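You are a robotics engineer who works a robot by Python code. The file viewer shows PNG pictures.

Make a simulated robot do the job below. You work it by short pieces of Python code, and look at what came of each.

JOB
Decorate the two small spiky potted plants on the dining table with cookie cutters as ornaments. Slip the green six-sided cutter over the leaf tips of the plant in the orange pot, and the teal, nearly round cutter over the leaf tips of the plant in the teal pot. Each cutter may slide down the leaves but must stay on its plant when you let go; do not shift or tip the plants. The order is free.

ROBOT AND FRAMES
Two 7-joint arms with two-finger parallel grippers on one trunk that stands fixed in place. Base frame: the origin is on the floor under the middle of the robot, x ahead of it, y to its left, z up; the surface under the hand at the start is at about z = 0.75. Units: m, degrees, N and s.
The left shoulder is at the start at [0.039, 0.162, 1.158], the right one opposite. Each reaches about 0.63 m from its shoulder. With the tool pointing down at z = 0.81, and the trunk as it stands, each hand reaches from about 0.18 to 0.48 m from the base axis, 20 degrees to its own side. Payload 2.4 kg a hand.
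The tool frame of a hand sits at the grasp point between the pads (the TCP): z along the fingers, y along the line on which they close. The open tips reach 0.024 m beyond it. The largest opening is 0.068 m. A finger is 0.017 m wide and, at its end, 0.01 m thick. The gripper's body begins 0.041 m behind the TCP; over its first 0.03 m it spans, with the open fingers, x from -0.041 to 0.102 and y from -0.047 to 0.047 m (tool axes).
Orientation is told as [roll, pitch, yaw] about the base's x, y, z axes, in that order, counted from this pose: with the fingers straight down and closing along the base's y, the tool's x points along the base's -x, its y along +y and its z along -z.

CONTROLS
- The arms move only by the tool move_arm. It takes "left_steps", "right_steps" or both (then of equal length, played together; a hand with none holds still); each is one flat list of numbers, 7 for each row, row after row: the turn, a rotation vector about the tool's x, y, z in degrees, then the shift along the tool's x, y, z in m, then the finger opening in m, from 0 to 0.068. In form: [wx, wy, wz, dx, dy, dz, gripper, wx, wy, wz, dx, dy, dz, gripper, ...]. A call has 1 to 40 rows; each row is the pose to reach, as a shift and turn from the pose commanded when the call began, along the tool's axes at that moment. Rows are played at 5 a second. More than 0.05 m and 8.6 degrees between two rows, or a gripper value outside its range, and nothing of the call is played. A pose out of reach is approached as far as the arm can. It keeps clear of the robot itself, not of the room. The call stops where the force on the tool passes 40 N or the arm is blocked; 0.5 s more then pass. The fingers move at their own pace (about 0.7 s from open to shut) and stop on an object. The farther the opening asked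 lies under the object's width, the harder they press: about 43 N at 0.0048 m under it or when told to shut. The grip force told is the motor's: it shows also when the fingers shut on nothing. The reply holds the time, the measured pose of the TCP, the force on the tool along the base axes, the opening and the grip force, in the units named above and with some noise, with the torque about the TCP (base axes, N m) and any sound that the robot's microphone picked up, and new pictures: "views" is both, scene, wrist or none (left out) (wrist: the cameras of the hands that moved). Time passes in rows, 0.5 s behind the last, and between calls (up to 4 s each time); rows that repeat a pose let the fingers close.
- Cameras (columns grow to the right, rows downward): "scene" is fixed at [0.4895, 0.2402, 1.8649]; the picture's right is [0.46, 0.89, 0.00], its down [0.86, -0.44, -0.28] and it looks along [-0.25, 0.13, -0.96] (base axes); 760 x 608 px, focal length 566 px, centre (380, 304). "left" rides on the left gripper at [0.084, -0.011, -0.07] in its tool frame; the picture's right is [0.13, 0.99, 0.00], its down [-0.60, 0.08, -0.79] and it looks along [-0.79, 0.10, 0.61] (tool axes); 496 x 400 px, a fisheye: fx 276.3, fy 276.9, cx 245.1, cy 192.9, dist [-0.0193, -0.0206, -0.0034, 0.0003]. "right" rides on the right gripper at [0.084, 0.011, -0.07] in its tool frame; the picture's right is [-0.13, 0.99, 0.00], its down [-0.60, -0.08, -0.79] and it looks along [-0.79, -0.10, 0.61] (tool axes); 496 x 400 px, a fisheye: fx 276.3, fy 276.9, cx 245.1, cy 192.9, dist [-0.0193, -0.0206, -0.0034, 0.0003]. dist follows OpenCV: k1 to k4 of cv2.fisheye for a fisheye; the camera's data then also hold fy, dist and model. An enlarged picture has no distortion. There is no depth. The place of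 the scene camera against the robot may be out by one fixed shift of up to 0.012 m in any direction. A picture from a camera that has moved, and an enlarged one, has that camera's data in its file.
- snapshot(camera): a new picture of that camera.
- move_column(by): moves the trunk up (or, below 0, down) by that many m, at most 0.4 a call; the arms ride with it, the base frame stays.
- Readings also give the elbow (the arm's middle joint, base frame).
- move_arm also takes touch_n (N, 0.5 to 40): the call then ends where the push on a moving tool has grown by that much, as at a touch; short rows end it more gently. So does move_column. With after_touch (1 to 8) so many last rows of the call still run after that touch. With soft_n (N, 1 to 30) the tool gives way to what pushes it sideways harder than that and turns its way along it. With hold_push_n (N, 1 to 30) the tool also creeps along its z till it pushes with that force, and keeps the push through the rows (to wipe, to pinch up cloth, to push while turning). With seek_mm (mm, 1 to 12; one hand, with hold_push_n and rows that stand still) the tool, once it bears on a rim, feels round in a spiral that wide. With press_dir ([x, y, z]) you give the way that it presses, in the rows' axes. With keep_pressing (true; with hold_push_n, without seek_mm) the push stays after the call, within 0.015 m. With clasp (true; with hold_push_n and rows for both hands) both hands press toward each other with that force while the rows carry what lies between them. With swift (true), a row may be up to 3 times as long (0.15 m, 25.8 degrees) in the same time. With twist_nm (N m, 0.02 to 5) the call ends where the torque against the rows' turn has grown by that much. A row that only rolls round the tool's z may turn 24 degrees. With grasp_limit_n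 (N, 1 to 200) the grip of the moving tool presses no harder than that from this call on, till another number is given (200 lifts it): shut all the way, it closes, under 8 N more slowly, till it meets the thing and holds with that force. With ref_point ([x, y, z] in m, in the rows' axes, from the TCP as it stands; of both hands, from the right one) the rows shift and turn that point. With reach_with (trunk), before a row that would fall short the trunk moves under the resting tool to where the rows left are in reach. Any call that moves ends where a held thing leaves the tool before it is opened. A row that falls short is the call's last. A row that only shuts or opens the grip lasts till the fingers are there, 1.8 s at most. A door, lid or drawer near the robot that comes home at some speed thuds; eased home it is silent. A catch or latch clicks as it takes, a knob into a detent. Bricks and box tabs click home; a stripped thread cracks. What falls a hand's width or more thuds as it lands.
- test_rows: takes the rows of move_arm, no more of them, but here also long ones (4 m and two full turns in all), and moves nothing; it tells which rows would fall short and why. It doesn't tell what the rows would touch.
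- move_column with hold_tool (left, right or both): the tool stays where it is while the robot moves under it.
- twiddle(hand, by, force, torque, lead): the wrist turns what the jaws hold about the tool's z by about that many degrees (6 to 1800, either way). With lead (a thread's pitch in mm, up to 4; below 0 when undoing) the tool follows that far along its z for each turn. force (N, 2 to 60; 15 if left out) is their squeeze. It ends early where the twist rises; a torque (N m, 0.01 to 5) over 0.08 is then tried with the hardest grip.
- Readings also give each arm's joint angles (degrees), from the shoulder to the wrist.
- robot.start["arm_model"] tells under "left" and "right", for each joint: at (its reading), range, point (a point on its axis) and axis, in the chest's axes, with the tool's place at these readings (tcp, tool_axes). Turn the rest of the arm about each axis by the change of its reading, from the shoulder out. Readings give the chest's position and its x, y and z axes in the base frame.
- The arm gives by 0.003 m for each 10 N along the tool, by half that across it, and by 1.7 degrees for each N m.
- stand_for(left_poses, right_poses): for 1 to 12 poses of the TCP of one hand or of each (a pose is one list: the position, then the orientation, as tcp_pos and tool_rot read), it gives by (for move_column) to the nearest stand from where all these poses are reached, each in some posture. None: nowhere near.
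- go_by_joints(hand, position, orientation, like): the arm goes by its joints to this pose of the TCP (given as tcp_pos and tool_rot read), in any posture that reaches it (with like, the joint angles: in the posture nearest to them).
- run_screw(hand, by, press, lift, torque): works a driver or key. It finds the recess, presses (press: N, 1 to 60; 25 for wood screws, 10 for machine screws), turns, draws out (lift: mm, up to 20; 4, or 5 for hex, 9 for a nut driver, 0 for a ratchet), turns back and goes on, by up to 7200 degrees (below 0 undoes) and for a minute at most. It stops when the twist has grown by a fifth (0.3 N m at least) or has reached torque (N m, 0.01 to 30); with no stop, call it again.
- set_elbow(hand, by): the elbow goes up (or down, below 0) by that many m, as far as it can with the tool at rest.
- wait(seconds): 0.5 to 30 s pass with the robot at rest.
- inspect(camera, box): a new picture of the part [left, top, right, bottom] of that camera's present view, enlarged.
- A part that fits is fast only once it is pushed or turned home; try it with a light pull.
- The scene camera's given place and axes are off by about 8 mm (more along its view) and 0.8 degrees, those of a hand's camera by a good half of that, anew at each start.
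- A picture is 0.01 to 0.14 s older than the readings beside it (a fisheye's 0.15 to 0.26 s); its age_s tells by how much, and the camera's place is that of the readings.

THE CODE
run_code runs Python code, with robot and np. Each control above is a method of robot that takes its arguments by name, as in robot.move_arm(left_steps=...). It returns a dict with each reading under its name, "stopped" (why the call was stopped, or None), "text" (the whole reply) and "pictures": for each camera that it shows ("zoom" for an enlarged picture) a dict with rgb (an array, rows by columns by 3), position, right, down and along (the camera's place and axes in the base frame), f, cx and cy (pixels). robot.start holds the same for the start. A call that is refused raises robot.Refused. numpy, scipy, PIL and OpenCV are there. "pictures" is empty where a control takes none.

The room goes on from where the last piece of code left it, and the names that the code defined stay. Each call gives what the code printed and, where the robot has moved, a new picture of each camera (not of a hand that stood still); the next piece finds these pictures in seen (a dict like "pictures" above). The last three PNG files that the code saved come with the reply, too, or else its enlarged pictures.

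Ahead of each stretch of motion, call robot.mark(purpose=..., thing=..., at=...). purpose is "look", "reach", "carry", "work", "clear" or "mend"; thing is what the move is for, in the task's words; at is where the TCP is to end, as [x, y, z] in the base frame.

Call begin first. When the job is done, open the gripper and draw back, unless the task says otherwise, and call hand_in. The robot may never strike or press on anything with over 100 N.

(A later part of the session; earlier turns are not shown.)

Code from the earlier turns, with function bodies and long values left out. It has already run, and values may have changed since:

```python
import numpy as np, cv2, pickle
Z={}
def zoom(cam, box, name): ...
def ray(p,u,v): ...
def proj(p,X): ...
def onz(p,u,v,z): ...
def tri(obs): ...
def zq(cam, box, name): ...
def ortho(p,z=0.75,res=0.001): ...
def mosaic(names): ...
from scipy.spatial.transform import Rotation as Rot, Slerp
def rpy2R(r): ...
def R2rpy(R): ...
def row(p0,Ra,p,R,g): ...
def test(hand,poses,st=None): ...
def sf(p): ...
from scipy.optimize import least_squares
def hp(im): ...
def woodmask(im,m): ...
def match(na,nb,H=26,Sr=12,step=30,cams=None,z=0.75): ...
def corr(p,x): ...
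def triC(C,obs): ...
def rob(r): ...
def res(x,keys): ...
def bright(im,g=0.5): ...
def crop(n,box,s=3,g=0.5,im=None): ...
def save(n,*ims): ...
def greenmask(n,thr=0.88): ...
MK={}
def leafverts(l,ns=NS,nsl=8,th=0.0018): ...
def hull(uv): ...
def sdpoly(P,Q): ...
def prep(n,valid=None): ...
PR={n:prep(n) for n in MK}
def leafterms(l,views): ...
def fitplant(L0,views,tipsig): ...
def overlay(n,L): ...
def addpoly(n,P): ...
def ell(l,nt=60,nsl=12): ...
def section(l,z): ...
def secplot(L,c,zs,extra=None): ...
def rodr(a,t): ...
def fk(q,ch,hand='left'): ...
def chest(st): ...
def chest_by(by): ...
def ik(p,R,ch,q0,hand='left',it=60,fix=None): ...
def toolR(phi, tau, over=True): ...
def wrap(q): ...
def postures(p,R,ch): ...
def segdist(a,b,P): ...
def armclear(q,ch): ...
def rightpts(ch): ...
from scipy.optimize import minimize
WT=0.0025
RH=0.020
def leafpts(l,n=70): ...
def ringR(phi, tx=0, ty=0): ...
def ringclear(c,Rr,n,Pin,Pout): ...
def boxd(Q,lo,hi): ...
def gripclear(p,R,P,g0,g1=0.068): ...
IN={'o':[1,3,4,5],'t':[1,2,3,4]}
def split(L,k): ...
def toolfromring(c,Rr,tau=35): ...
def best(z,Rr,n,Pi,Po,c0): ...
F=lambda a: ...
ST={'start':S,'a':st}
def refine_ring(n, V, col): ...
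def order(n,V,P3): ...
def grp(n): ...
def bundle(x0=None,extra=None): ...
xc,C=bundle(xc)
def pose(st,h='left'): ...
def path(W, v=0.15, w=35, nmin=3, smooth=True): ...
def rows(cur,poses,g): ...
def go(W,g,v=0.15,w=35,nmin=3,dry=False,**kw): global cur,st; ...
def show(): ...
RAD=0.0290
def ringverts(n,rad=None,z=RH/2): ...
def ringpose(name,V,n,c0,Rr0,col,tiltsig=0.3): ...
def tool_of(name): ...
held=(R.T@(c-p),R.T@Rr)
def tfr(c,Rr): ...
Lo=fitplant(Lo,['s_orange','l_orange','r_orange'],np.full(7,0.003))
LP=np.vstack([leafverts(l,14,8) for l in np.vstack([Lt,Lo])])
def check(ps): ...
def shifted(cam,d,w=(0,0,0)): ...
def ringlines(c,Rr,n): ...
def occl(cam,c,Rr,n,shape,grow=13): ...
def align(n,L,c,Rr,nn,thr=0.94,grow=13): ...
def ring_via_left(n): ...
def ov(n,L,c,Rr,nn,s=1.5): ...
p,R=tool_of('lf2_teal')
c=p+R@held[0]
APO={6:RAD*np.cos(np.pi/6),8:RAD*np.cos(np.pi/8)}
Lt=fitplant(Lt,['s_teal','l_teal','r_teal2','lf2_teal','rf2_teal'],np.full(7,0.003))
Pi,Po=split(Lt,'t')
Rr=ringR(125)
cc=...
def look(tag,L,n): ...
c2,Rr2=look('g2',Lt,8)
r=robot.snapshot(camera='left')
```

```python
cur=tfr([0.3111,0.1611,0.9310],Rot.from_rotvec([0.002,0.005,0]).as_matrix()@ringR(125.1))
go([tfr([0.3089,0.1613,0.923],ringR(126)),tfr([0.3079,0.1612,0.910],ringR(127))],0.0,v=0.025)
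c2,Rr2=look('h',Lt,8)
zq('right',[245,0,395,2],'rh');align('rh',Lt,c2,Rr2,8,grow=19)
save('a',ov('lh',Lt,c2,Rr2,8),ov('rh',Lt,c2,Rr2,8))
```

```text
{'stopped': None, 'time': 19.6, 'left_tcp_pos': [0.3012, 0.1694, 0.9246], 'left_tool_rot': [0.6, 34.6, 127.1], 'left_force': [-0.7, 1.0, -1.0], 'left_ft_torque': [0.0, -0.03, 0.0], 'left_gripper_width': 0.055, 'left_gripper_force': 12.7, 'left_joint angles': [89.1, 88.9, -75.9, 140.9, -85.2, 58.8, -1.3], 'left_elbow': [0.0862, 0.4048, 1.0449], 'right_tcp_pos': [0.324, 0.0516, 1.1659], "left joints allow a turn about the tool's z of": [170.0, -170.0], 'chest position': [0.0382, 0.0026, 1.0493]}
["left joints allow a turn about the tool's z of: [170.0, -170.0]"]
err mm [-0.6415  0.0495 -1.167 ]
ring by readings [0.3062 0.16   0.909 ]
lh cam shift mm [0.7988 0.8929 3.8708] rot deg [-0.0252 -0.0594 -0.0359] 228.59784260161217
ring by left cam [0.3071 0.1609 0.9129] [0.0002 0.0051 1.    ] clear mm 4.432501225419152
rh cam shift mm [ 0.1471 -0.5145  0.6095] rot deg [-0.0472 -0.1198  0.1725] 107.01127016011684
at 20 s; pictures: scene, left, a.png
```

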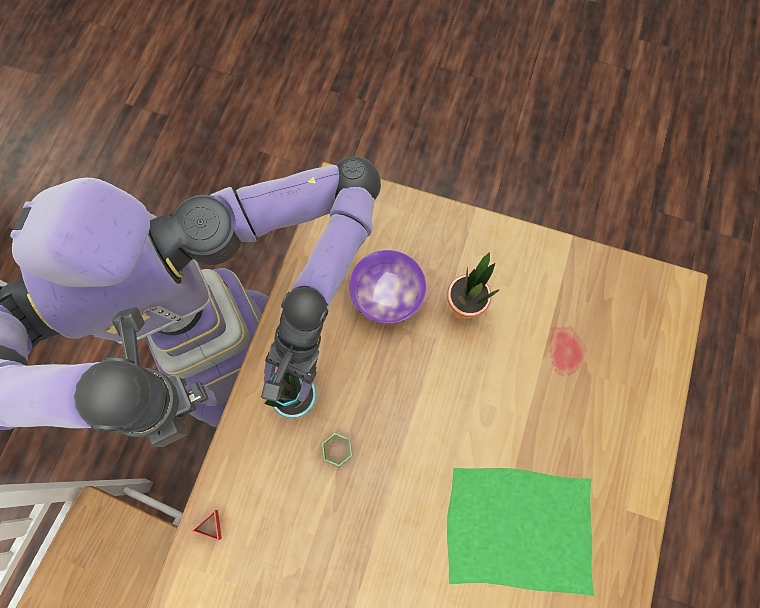

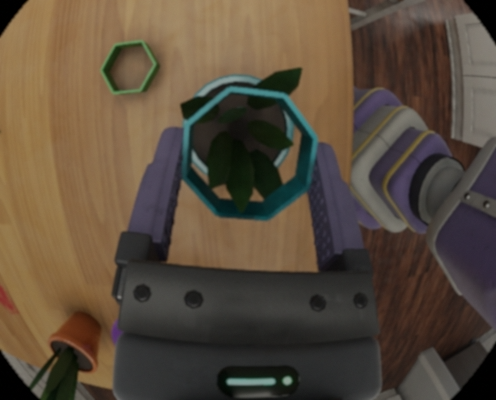

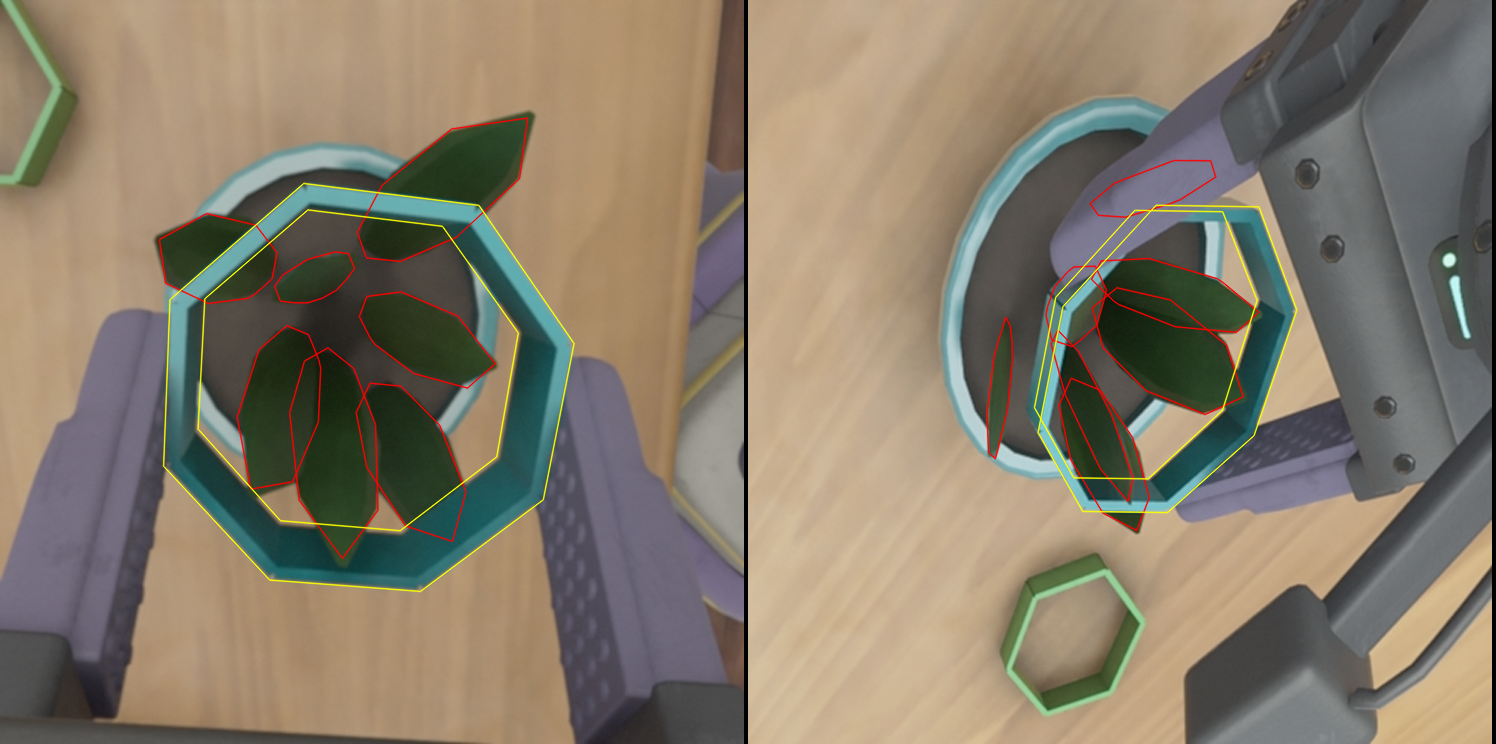

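```python
robot.mark(purpose='clear',thing='teal cutter on the plant in the teal pot',at=F(cur[0]+[0.002,0,0.065]))
st=robot.move_arm(left_steps=[0,0,0,0,0,0,0.068]);show()
zq('left',[140,60,360,250],'li');zq('right',[245,0,395,2],'ri');zq('scene',[230,340,350,440],'si')
for n in('li','ri','si'): C[n]=corr(Z[n],xc)
save('a',ov('li',[],None,None,8,1),ov('ri',[],None,None,8,1),ov('si',Lt,None,None,8,1))
RG1=toolR(101.45,35);CG1=np.array([.4279,.1862,.7635]);pG1=CG1-0.019*RG1[:,2]
W=[(cur[0]+[0.001,0,0.04],cur[1]),(cur[0]+[0.012,0.002,0.064],cur[1]),(np.array([0.375,0.188,0.985]),toolR(115,35)),(np.array([0.424,0.201,0.925]),toolR(104,35)),(pG1+[0,0.003,0.030],RG1)]
ps=go(W,0.068,v=0.13,dry=True);check(ps)
print([np.round(gripclear(p,R,LP,0.068)[0],4) for p,R in ps])
```

```text
{'stopped': None, 'time': 20.1, 'left_tcp_pos': [0.3008, 0.1709, 0.9247], 'left_tool_rot': [0.6, 34.6, 127.3], 'left_force': [0.1, 0.6, 0.0], 'left_mean force': [0.13, 0.27, -0.01], 'left_ft_torque': [-0.01, 0.02, 0.02], 'left_gripper_width': 0.0679, 'left_gripper_force': 0.1, 'left_joint angles': [88.9, 89.1, -76.0, 140.8, -85.1, 58.6, -1.6], 'left_elbow': [0.0833, 0.4024, 1.0466], 'right_tcp_pos': [0.3239, 0.0516, 1.1659], "left joints allow a turn about the tool's z of": [170.0, -170.0], 'chest position': [0.0381, 0.0026, 1.0493]}
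["left joints allow a turn about the tool's z of: [170.0, -170.0]"]
15 every row is in reach
[0.302 0.169 0.933] [ 90.  88. -75. 139. -84.  60.  -2.] [0.227 0.161 0.008] [-0.008  0.035] 0.07
[0.302 0.169 0.951] [ 93.  87. -72. 138. -80.  64.  -1.] [0.226 0.177 0.021] [0.003 0.051] 0.058
[0.305 0.17  0.977] [ 97.  85. -69. 136. -75.  69.  -1.] [0.221 0.199 0.046] [0.021 0.071] 0.042
[0.32  0.173 0.99 ] [ 98.  82. -68. 130. -73.  72.  -4.] [0.213 0.209 0.053] [0.028 0.078] 0.031
[0.345 0.18  0.988] [ 97.  77. -69. 120. -71.  74. -15.] [0.202 0.201 0.057] [0.023 0.074] 0.037
[0.371 0.187 0.986] [ 96.  73. -69. 110. -69.  76. -25.] [0.192 0.191 0.072] [0.022 0.075] 0.047
[0.392 0.193 0.977] [ 94.  68. -70. 102. -68.  77. -34.] [0.187 0.186 0.084] [0.031 0.076] 0.063
[0.411 0.198 0.956] [ 92.  65. -71.  94. -68.  77. -43.] [0.183 0.181 0.088] [0.036 0.075] 0.085
[0.423 0.201 0.932] [ 89.  62. -72.  87. -68.  77. -51.] [0.181 0.179 0.09 ] [0.04  0.074] 0.104
[0.425 0.201 0.909] [ 86.  61. -73.  86. -68.  75. -55.] [0.18  0.175 0.088] [0.041 0.064] 0.118
[0.425 0.201 0.886] [ 83.  61. -74.  85. -68.  72. -58.] [0.179 0.163 0.09 ] [0.043 0.051] 0.135
[0.425 0.201 0.861] [ 80.  60. -75.  83. -69.  69. -61.] [0.18  0.153 0.093] [0.046 0.042] 0.154
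[0.426 0.2   0.834] [ 77.  58. -76.  81. -69.  66. -64.] [0.181 0.143 0.097] [0.051 0.04 ] 0.176
[0.426 0.2   0.816] [ 74.  57. -77.  79. -69.  64. -67.] [0.183 0.138 0.101] [0.054 0.04 ] 0.193
[0.426 0.2   0.809] [ 73.  57. -77.  78. -69.  63. -68.] [0.184 0.137 0.102] [0.055 0.04 ] 0.198
[np.float64(0.0115), np.float64(0.0181), np.float64(0.0323), np.float64(0.0392), np.float64(0.0236), np.float64(0.0219), np.float64(0.0311), np.float64(0.0357), np.float64(0.0398), np.float64(0.0409), np.float64(0.043), np.float64(0.0464), np.float64(0.0506), np.float64(0.0539), np.float64(0.0551)]
at 20 s; pictures: scene, left, a.png
```

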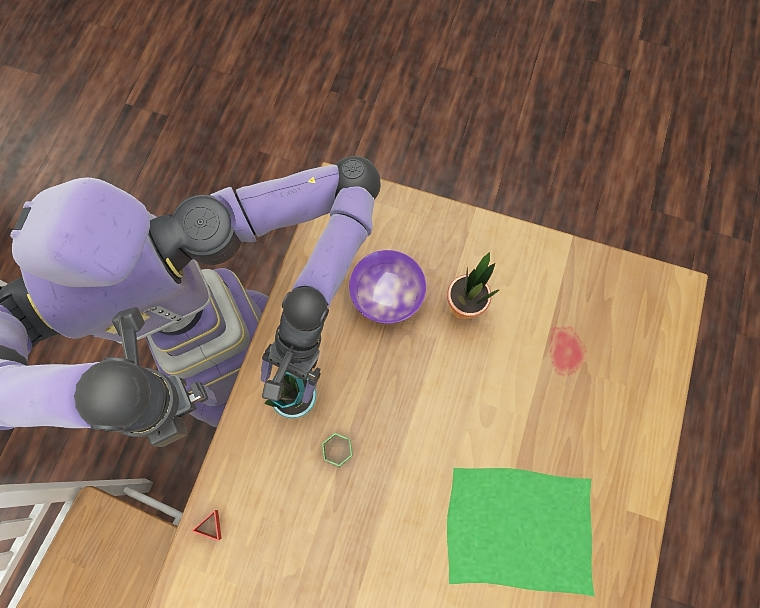

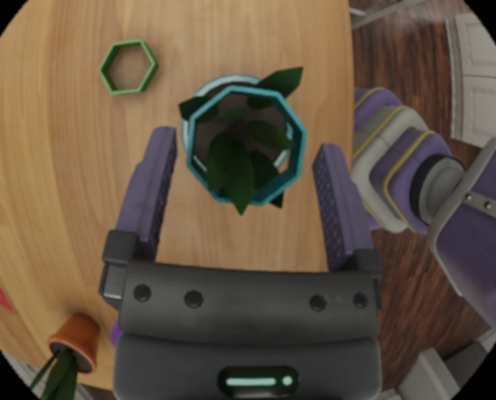

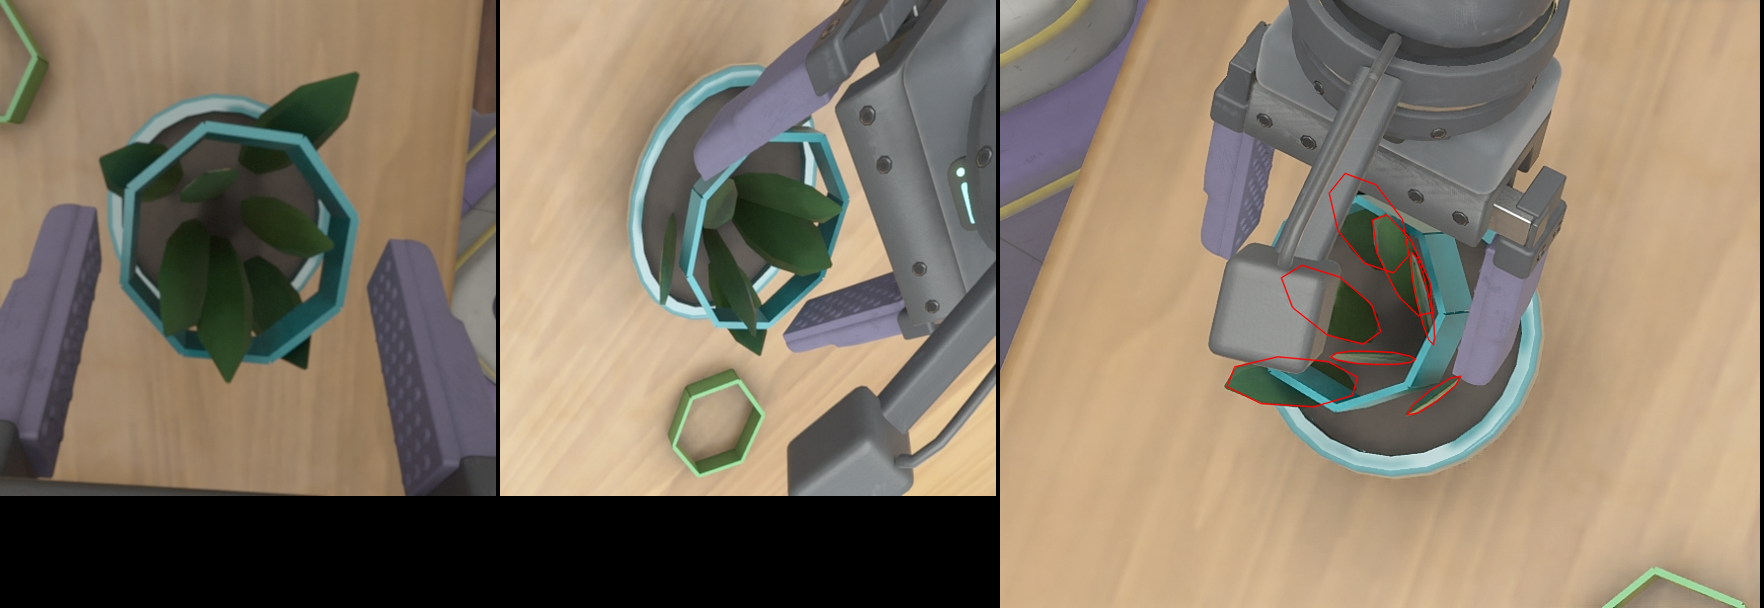

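```python
go([(cur[0]+[0.002,0,0.062],cur[1])],0.068,v=0.09)
robot.mark(purpose='reach',thing='green six-sided cutter',at=F(pG1))
go([(np.array([0.375,0.188,0.985]),toolR(115,35)),(np.array([0.424,0.201,0.925]),toolR(104,35)),(pG1+[0,0.003,0.030],RG1)],0.068,v=0.14)
ST['j']=st
zq('left',[120,40,380,230],'lj_hex');zq('scene',[240,350,350,440],'sj_teal');C['sj_teal']=corr(Z['sj_teal'],xc)
save('a',Z['lj_hex']['rgb'],ov('sj_teal',Lt,None,None,8,1))
```

```text
{'stopped': None, 'time': 21.6, 'left_tcp_pos': [0.3017, 0.17, 0.9867], 'left_tool_rot': [0.6, 34.6, 127.3], 'left_force': [0.5, -0.2, -0.3], 'left_ft_torque': [-0.01, -0.01, 0.0], 'left_gripper_width': 0.0679, 'left_gripper_force': 0.0, 'left_joint angles': [97.5, 85.3, -65.9, 136.7, -72.6, 71.3, 0.7], 'left_elbow': [0.0979, 0.4033, 1.0581], 'right_tcp_pos': [0.324, 0.0516, 1.1659], "left joints allow a turn about the tool's z of": [170.0, -170.0], 'chest position': [0.0382, 0.0025, 1.0493]}
["left joints allow a turn about the tool's z of: [170.0, -170.0]"]
err mm [-2.1415  0.6495 -1.067 ]
{'stopped': None, 'time': 24.5, 'left_tcp_pos': [0.4252, 0.2011, 0.8071], 'left_tool_rot': [-0.1, 35.1, 101.5], 'left_force': [-0.4, 0.1, 0.2], 'left_ft_torque': [0.02, 0.01, -0.02], 'left_gripper_width': 0.0679, 'left_gripper_force': 0.0, 'left_joint angles': [72.9, 58.1, -76.1, 81.4, -69.8, 62.8, -66.3], 'left_elbow': [0.1933, 0.3502, 0.9878], 'right_tcp_pos': [0.324, 0.0517, 1.1661], "left joints allow a turn about the tool's z of": [100.0, -260.0], 'chest position': [0.0401, 0.0026, 1.0481]}
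["left joints allow a turn about the tool's z of: [100.0, -260.0]"]
err mm [-0.5366  1.2189 -1.9639]
at 24 s; pictures: scene, left, a.png
```

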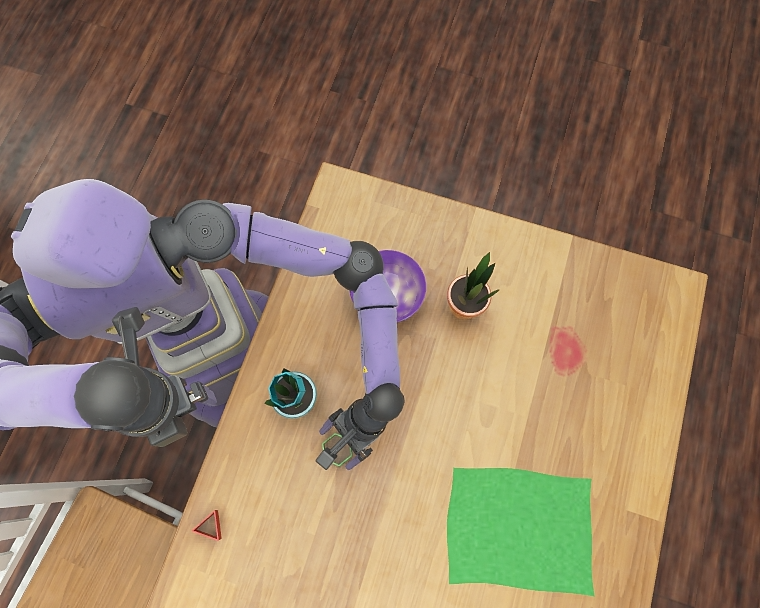

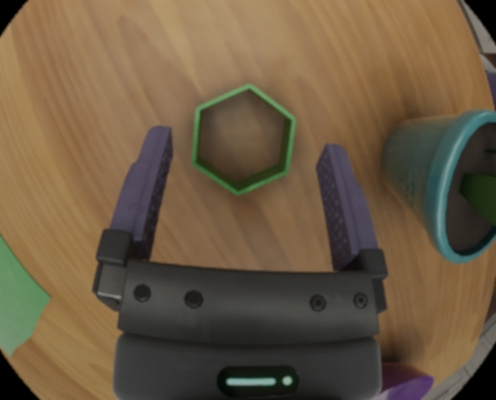

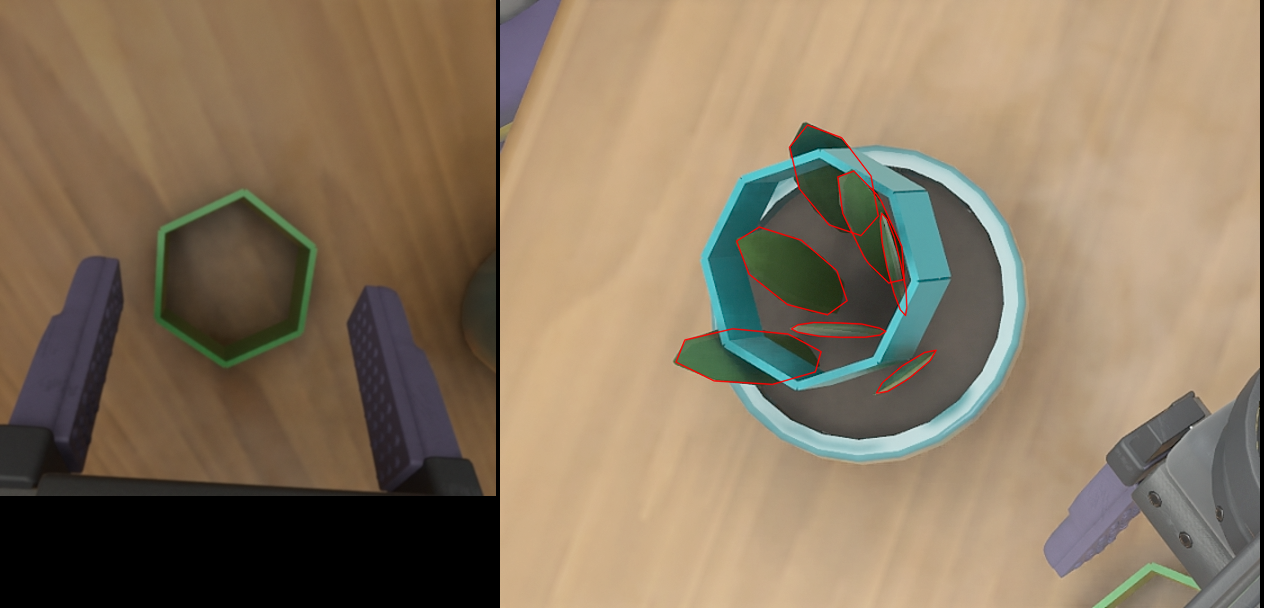

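```python
c,Rr,V=ringpose('lj_hex',[(244,193),(313,250),(302,332),(227,364),(158,319),(162,231)],6,np.array([.4279,.1862,.762]),ringR(101.45),'g')
assert np.linalg.norm(c[:2]-[.4279,.1862])<0.004 and abs(c[2]-0.762)<0.005
cur=(cur[0]+[-0.0005,0.0008,-0.0007],cur[1])
CG1=np.r_[(2*c[:2]+[.4279,.1862])/3,0.7635];pG1=CG1-0.019*RG1[:,2];print(pG1)
go([(pG1,RG1)],0.068,v=0.04,touch_n=5)
if not st['stopped']:
    st=robot.move_arm(left_steps=[0,0,0,0,0,0,0.0],grasp_limit_n=15);show();ST['k']=st
    zq('left',[140,60,360,250],'lk_hex');save('a',Z['lk_hex']['rgb'])
```

```text
ring [0.4284 0.1872 0.7602] [-0.0148  0.0062  0.0763] rms px 0.036611195222956486
[0.4261 0.1976 0.7791]
{'stopped': None, 'time': 26.2, 'left_tcp_pos': [0.4267, 0.1979, 0.7782], 'left_tool_rot': [-0.1, 35.1, 101.5], 'left_force': [0.5, 0.5, 0.1], 'left_ft_torque': [0.02, -0.02, -0.02], 'left_gripper_width': 0.0679, 'left_gripper_force': 0.0, 'left_joint angles': [69.1, 55.3, -76.5, 77.4, -70.1, 59.7, -69.8], 'left_elbow': [0.1942, 0.3455, 0.9751], 'right_tcp_pos': [0.3241, 0.0516, 1.166], "left joints allow a turn about the tool's z of": [100.0, -250.0], 'chest position': [0.0402, 0.0026, 1.0481]}
["left joints allow a turn about the tool's z of: [100.0, -250.0]"]
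err mm [ 0.6474  0.3264 -0.8639]
{'stopped': None, 'time': 27.9, 'left_tcp_pos': [0.4276, 0.1951, 0.7781], 'left_tool_rot': [0.2, 35.1, 101.4], 'left_force': [0.0, 0.0, 0.7], 'left_mean force': [-0.07, -0.24, -0.03], 'left_ft_torque': [0.01, 0.01, 0.01], 'left_gripper_width': 0.0518, 'left_gripper_force': 12.6, 'left_joint angles': [69.2, 54.9, -76.5, 77.0, -70.1, 60.1, -69.9], 'left_elbow': [0.1958, 0.3425, 0.9734], 'right_tcp_pos': [0.3241, 0.0516, 1.166], "left joints allow a turn about the tool's z of": [100.0, -250.0], 'chest position': [0.0401, 0.0025, 1.0481]}
["left joints allow a turn about the tool's z of: [100.0, -250.0]"]
at 28 s; pictures: scene, left, a.png
```

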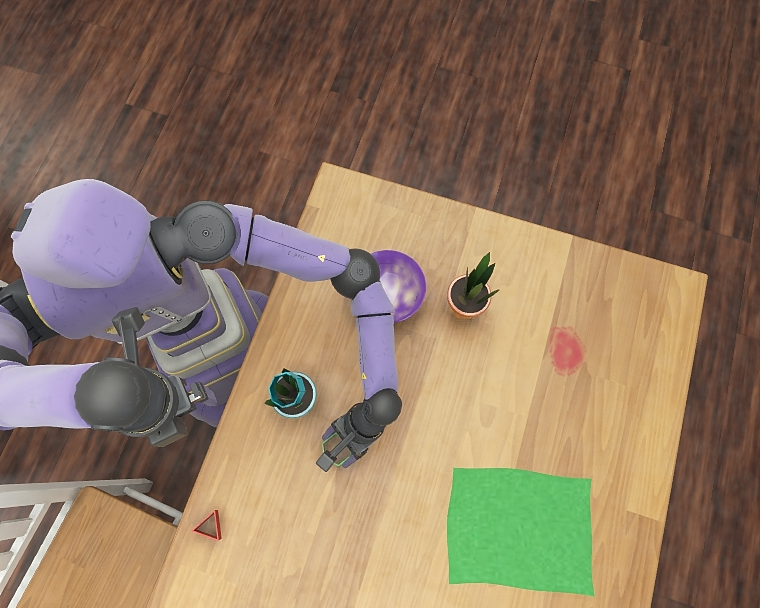

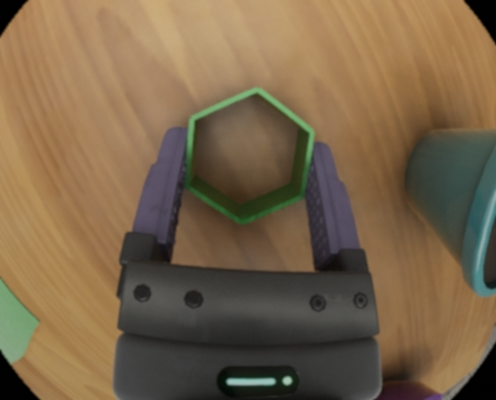

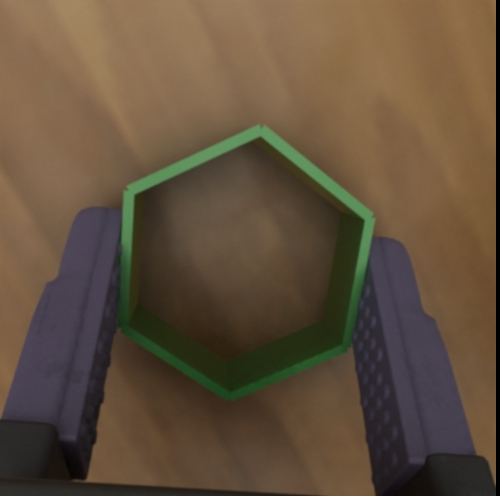

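```python
held_t=held
c,Rr,V=ringpose('lk_hex',[(261,130),(369,218),(345,347),(231,394),(125,327),(129,192)],6,c,Rr,'g')
p,R=tool_of('lk_hex');held=(R.T@(c-p),R.T@Rr);print(held)
zq('right',[265,0,385,1],'rk_teal0');zq('right',[245,0,395,2],'rk_teal');zq('left',[480,100,496,330],'lk_teal');zq('scene',[240,350,350,440],'sk_teal')
for n in('rk_teal','lk_teal','sk_teal'): C[n]=corr(Z[n],xc)
save('a',crop('sk_teal',(160,110,480,420),2.6,.7),crop('rk_teal',(120,60,380,370),2.6,.7));save('b',ov('lk_teal',[],None,None,8))
```

```text
ring [0.4289 0.1861 0.7602] [-0.5088 -0.1201 -0.3261] rms px 0.35391093998379913
(array([-0.0017,  0.0001,  0.0188]), array([[-0.8228, -0.0025,  0.5683],
       [-0.0015,  1.    ,  0.0022],
       [-0.5683,  0.001 , -0.8228]]))
at 28 s; pictures: a.png, b.png
```

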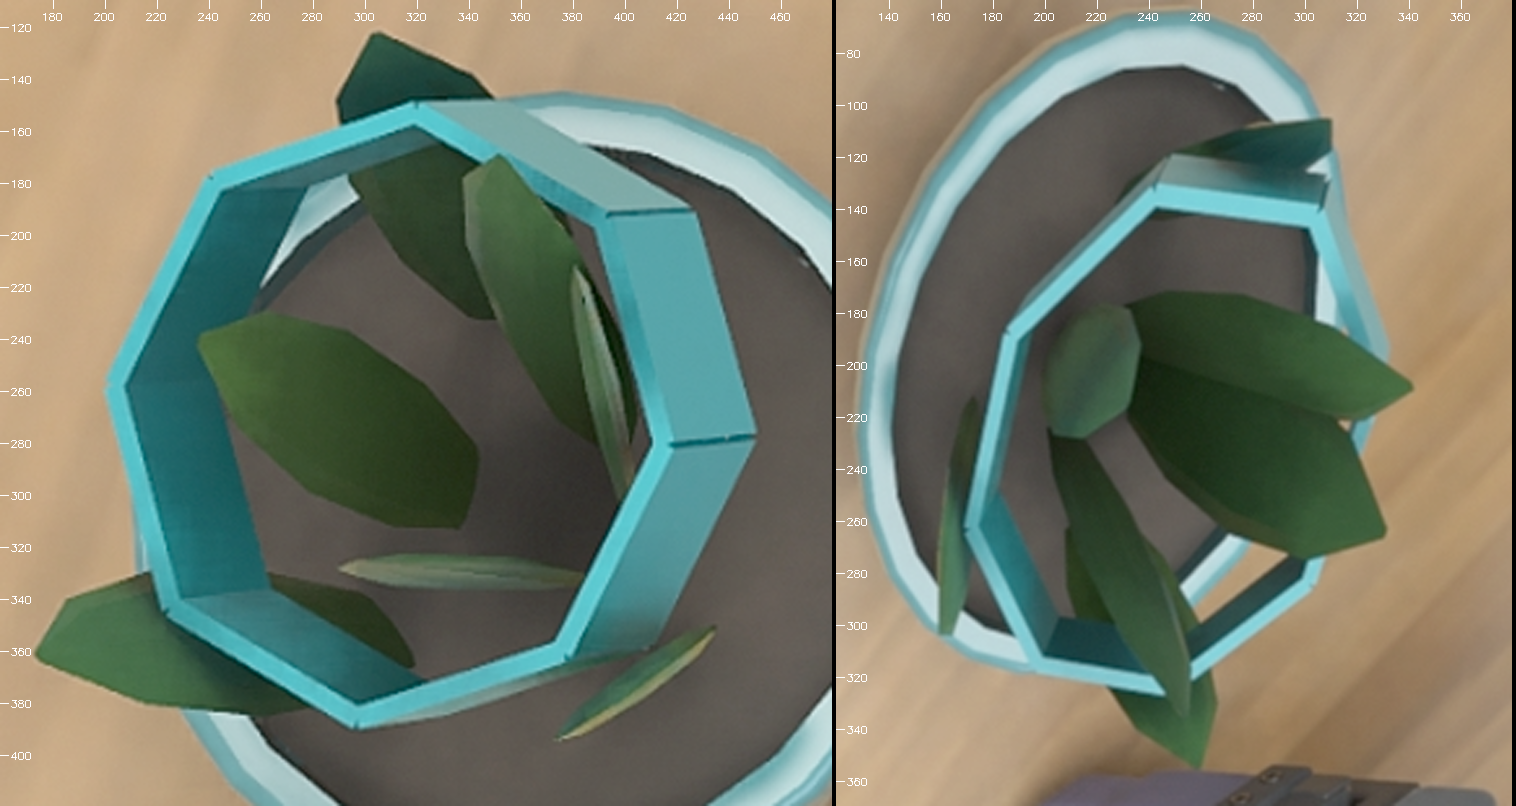

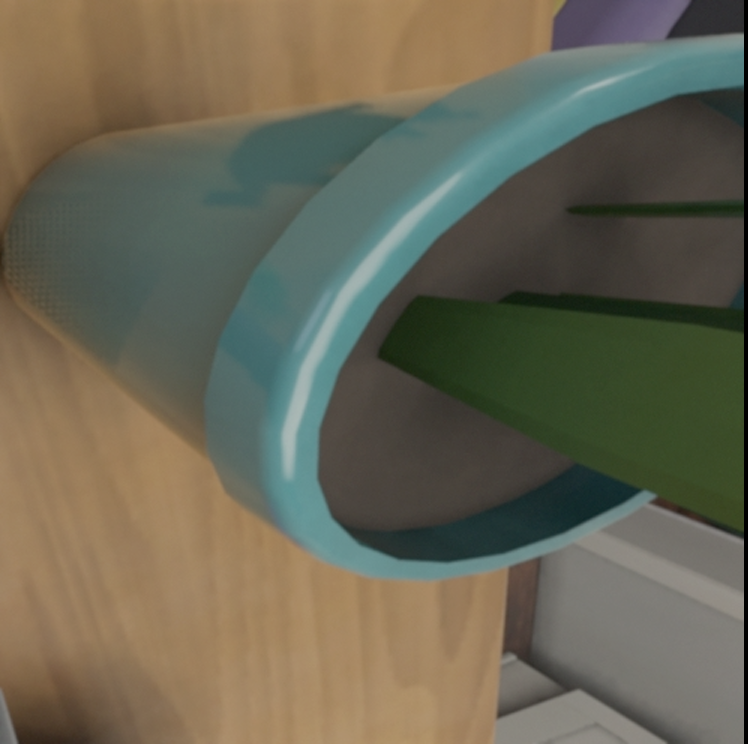

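```python
Vs=np.array([(320,153),(391,194),(414,280),(377,360),(297,386),(227,343),(205,258),(243,180)],float)
Vr=np.array([(244,135),(304,143),(299,284),(253,324),(199,315),(173,262),(188,188)],float)
align('rk_teal',Lt,None,None,8)
def f(x):
    P=ringverts(8)@(Rot.from_rotvec(x[3:]).as_matrix()@ringR(127)).T+x[:3];r=[]
    for n,V in(('sk_teal',Vs),('rk_teal',Vr)):
        U=proj(C[n],P);r+=[U[np.linalg.norm(U-v,axis=1).argmin()]-v for v in V]
    return np.concatenate(r)
s=least_squares(f,[.307,.158,.895,.2,0,0],x_scale=[.001]*3+[.03]*3);ct=s.x[:3];Rt=Rot.from_rotvec(s.x[3:]).as_matrix()@ringR(127)
print(ct,np.degrees(s.x[3:]),np.sqrt((s.fun**2).mean()))
def leafpts2(l,kind):
    b,t,tw,w=l[:3],l[3:6],l[6],l[7]
    a=t-b;L=np.linalg.norm(a);a=a/L
    e=np.array([np.cos(tw),np.sin(tw),0]);e=e-a*(e@a);e/=np.linalg.norm(e);nn=np.cross(a,e)
    s=np.r_[np.linspace(-0.6,0.96,90),0.98,0.993,1][:,None,None];ps=np.linspace(0,2*np.pi,12,endpoint=False)[None,:,None]
    k={'ell':np.sqrt(1-s*s),'mesh':np.interp(s,[-1,-.707,0,.707,1],[0,.707,1,.707,0]),'axis':0*s,'box':1+0*s}[kind]
    return ((b+t)/2+s*a*L/2+k*(np.cos(ps)*e*w+np.sin(ps)*nn*0.0018)).reshape(-1,3)
far=np.array([[5.,5,5]])
for i,l in enumerate(Lt):
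    print('ABCDEFG'[i],'tip over ring middle',round((l[3:6]-ct)@Rt[:,2],4),{k:round(1000*float(ringclear(ct,Rt,8,*((leafpts2(l,k),far) if i in IN['t'] else (far,leafpts2(l,k))))),1) for k in('axis','mesh','ell','box')})
```

```text
rk_teal cam shift mm [ 0.1525 -1.1806 -0.2662] rot deg [ 0.0703 -0.1794  0.2908] 852.1914947928772
[0.3071 0.1589 0.8899] [19.6206  1.5407 -2.603 ] 1.1806854439222427
A tip over ring middle 0.0073 {'axis': 1.6, 'mesh': 0.2, 'ell': 0.1, 'box': -0.2}
B tip over ring middle 0.0337 {'axis': 3.0, 'mesh': 1.5, 'ell': 1.2, 'box': 0.1}
C tip over ring middle 0.0316 {'axis': 2.5, 'mesh': 1.2, 'ell': 1.1, 'box': 0.8}
D tip over ring middle 0.0323 {'axis': 9.6, 'mesh': 5.7, 'ell': 5.6, 'box': 5.6}
E tip over ring middle 0.0513 {'axis': 9.9, 'mesh': 6.4, 'ell': 6.3, 'box': 6.3}
F tip over ring middle 0.0432 {'axis': 2.6, 'mesh': 1.1, 'ell': 1.1, 'box': 0.9}
G tip over ring middle 0.0172 {'axis': 2.8, 'mesh': 0.5, 'ell': 0.3, 'box': 0.3}
at 28 s; pictures: none, as the robot has not moved
```

```python
Pi,Po=split(Lo,'o')
def bestall(z,x0,wt=0.02):
    g=lambda x:-ringclear(np.r_[x[:2]/1000,z],ringR(x[2],x[3],x[4]),6,Pi,Po)*1000+wt*np.hypot(x[3],x[4])
    x=np.array(x0,float)
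    for k in range(3):
        s=minimize(g,x,method='Nelder-Mead',options=dict(xatol=.05,fatol=.01,initial_simplex=x+np.vstack([np.zeros(5),np.diag([1,1,3,4,4])])));x=s.x
    return x,-s.fun+wt*np.hypot(x[3],x[4])
for z in (0.99,0.98,0.974,0.968,0.96,0.95,0.94):
    x,cl=bestall(z,[286.5,534,250,0,0]);cc,c0=best(z,ringR(250),6,Pi,Po,[.2865,.534]);print(z,x.round(1),round(cl,2),'| level',cc,round(c0,2))
cur=(np.array([0.4272,0.1962,0.7785]),cur[1])
W=[tfr([0.430,0.196,0.85],ringR(108)),tfr([0.418,0.26,0.975],ringR(145)),tfr([0.37,0.40,1.03],ringR(200)),tfr([0.305,0.51,1.028],ringR(240)),tfr([0.2845,0.5330,1.015],ringR(250))]
ps=go(W,0.0,v=0.14,w=36,dry=True);check(ps)
print(robot.test_rows(left_steps=rows(cur,ps+[tfr([0.287,0.534,0.94],ringR(250))],0.0))['text'])
```

```text
0.99 [284.8 533.5 252.6   2.8   0.4] 2.58 | level [0.2852 0.5341 0.99  ] 2.16
0.98 [285.5 534.1 251.1   0.7  -1.5] 2.16 | level [0.2857 0.5342 0.98  ] 2.01
0.974 [285.6 534.2 251.4  -0.3  -4.8] 2.15 | level [0.2866 0.5339 0.974 ] 1.53
0.968 [286.5 533.9 253.4   0.5  -4.7] 1.92 | level [0.2867 0.5339 0.968 ] 1.51
0.96 [287.1 533.9 253.4   0.3  -4.6] 1.91 | level [0.2869 0.534  0.96  ] 1.64
0.95 [287.2 534.  252.7  -0.   -0.4] 1.98 | level [0.2872 0.5341 0.95  ] 1.94
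0.94 [287.3 534.3 250.3   0.   -0. ] 2.48 | level [0.2873 0.5344 0.94  ] 2.47
25 every row is in reach
[0.427 0.196 0.786] [ 70.  55. -76.  76. -70.  61. -69.] [0.187 0.13  0.105] [0.059 0.041] 0.218
[0.427 0.197 0.807] [ 73.  57. -76.  80. -71.  62. -65.] [0.183 0.134 0.101] [0.055 0.042] 0.199
[0.427 0.2   0.835] [ 76.  60. -75.  84. -71.  64. -59.] [0.179 0.142 0.098] [0.051 0.043] 0.175
[0.427 0.204 0.862] [ 79.  62. -74.  87. -71.  66. -54.] [0.178 0.153 0.096] [0.049 0.045] 0.154
[0.427 0.21  0.889] [ 83.  65. -74.  91. -73.  67. -45.] [0.178 0.165 0.094] [0.048 0.055] 0.136
[0.424 0.22  0.918] [ 86.  68. -73.  95. -74.  68. -35.] [0.181 0.173 0.097] [0.05  0.071] 0.122
[0.421 0.233 0.945] [ 90.  71. -72.  98. -76.  70. -26.] [0.186 0.177 0.108] [0.057 0.081] 0.117
[0.416 0.247 0.969] [ 94.  74. -70. 100. -78.  72. -18.] [0.191 0.181 0.124] [0.072 0.094] 0.121
[0.412 0.261 0.988] [ 96.  76. -69. 102. -80.  74. -10.] [0.197 0.186 0.14 ] [0.089 0.107] 0.131
[0.407 0.275 0.999] [ 98.  78. -69. 103. -83.  76.  -3.] [0.202 0.19  0.151] [0.103 0.118] 0.142
[0.402 0.291 1.01 ] [100.  80. -68. 104. -85.  78.   3.] [0.207 0.194 0.164] [0.116 0.129] 0.152
[0.397 0.307 1.02 ] [102.  81. -67. 105. -88.  81.   9.] [0.212 0.198 0.178] [0.13  0.141] 0.166
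[0.391 0.325 1.029] [103.  83. -67. 105. -90.  84.  14.] [0.216 0.202 0.192] [0.146 0.154] 0.182
[0.384 0.343 1.036] [105.  84. -66. 105. -93.  86.  19.] [0.22  0.205 0.203] [0.16  0.143] 0.198
[0.377 0.361 1.042] [106.  85. -66. 104. -96.  89.  24.] [0.224 0.207 0.188] [0.144 0.133] 0.208
[0.369 0.38  1.045] [106.  86. -65. 104. -99.  92.  28.] [0.227 0.209 0.17 ] [0.125 0.123] 0.216
[0.361 0.398 1.046] [ 107.   87.  -65.  103. -102.   94.   32.] [0.231 0.209 0.152] [0.105 0.114] 0.223
[0.352 0.416 1.046] [ 107.   89.  -65.  102. -105.   95.   36.] [0.234 0.209 0.134] [0.084 0.105] 0.232
[0.342 0.436 1.046] [ 107.   90.  -65.  101. -108.   97.   40.] [0.238 0.208 0.115] [0.064 0.098] 0.243
[0.331 0.455 1.046] [ 107.   91.  -65.  100. -111.   99.   43.] [0.241 0.206 0.097] [0.046 0.092] 0.256
[0.319 0.475 1.045] [ 107.   92.  -65.   98. -114.  101.   46.] [0.243 0.204 0.08 ] [0.033 0.088] 0.27
[0.307 0.493 1.045] [ 107.   92.  -65.   95. -117.  102.   48.] [0.245 0.201 0.066] [0.031 0.086] 0.286
[0.294 0.51  1.042] [ 106.   93.  -66.   93. -120.  104.   51.] [0.248 0.197 0.056] [0.03  0.081] 0.301
[0.284 0.521 1.034] [ 106.   94.  -67.   93. -122.  103.   54.] [0.251 0.191 0.046] [0.026 0.072] 0.313
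[0.281 0.524 1.031] [ 105.   95.  -67.   92. -122.  103.   55.] [0.253 0.189 0.044] [0.025 0.068] 0.317
every row is in reach
at 28 s; pictures: scene
```

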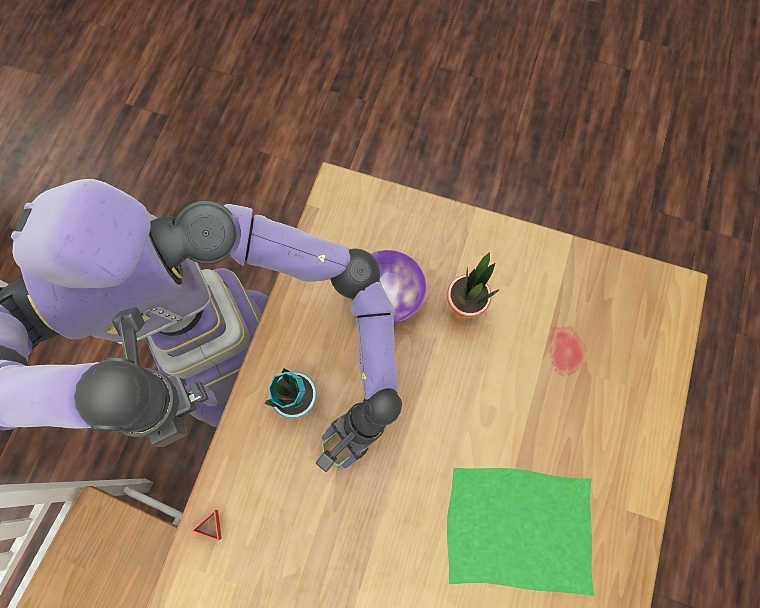

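```python
W[-1]=tfr([0.2845,0.5330,1.015],ringR(252,0,-3))
robot.mark(purpose='carry',thing='green cutter over the leaf tips of the plant in the orange pot',at=F(tfr([0.287,0.534,0.942],ringR(251))[0]))
go(W,0.0,v=0.14,w=36);ST['m']=st
c2,Rr2=look('m',Lo,6)
zq('scene',[420,215,530,315],'sm');C['sm']=corr(Z['sm'],xc)
save('a',ov('lm',Lo,c2,Rr2,6),ov('sm',Lo,c2,Rr2,6,1.2));save('b',ov('lm',[],None,None,6,2))
```

```text
{'stopped': 'stopped in row 7 (left hand): the held thing left the tool; the commanded pose is now the measured one', 'time': 29.8, 'left_tcp_pos': [0.4203, 0.2273, 0.9304], 'left_tool_rot': [0.0, 35.0, 124.8], 'left_force': [0.3, 0.6, 0.1], 'left_ft_torque': [-0.04, 0.02, 0.01], 'left_gripper_width': 0.0416, 'left_gripper_force': 0.2, 'left_joint angles': [86.4, 70.8, -70.0, 99.2, -75.9, 68.4, -29.5], 'left_elbow': [0.156, 0.3799, 1.0369], 'right_tcp_pos': [0.3245, 0.0516, 1.1658], "left joints allow a turn about the tool's z of": [140.0, -200.0], 'chest position': [0.0401, 0.0027, 1.048]}
["left joints allow a turn about the tool's z of: [140.0, -200.0]", 'stopped in row 7 (left hand): the held thing left the tool; the commanded pose is now the measured one']
err mm [ 139.615  -296.9392 -100.8653]
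ring by readings [0.4254 0.2181 0.9141]
lm cam shift mm [0. 0. 0.] rot deg [0. 0. 0.] 0.0
ring by left cam [0.4254 0.2181 0.9141] [-0.0025  0.0061  1.    ] clear mm -322.7879671248263
at 31 s; pictures: scene, left, a.png, b.png
```

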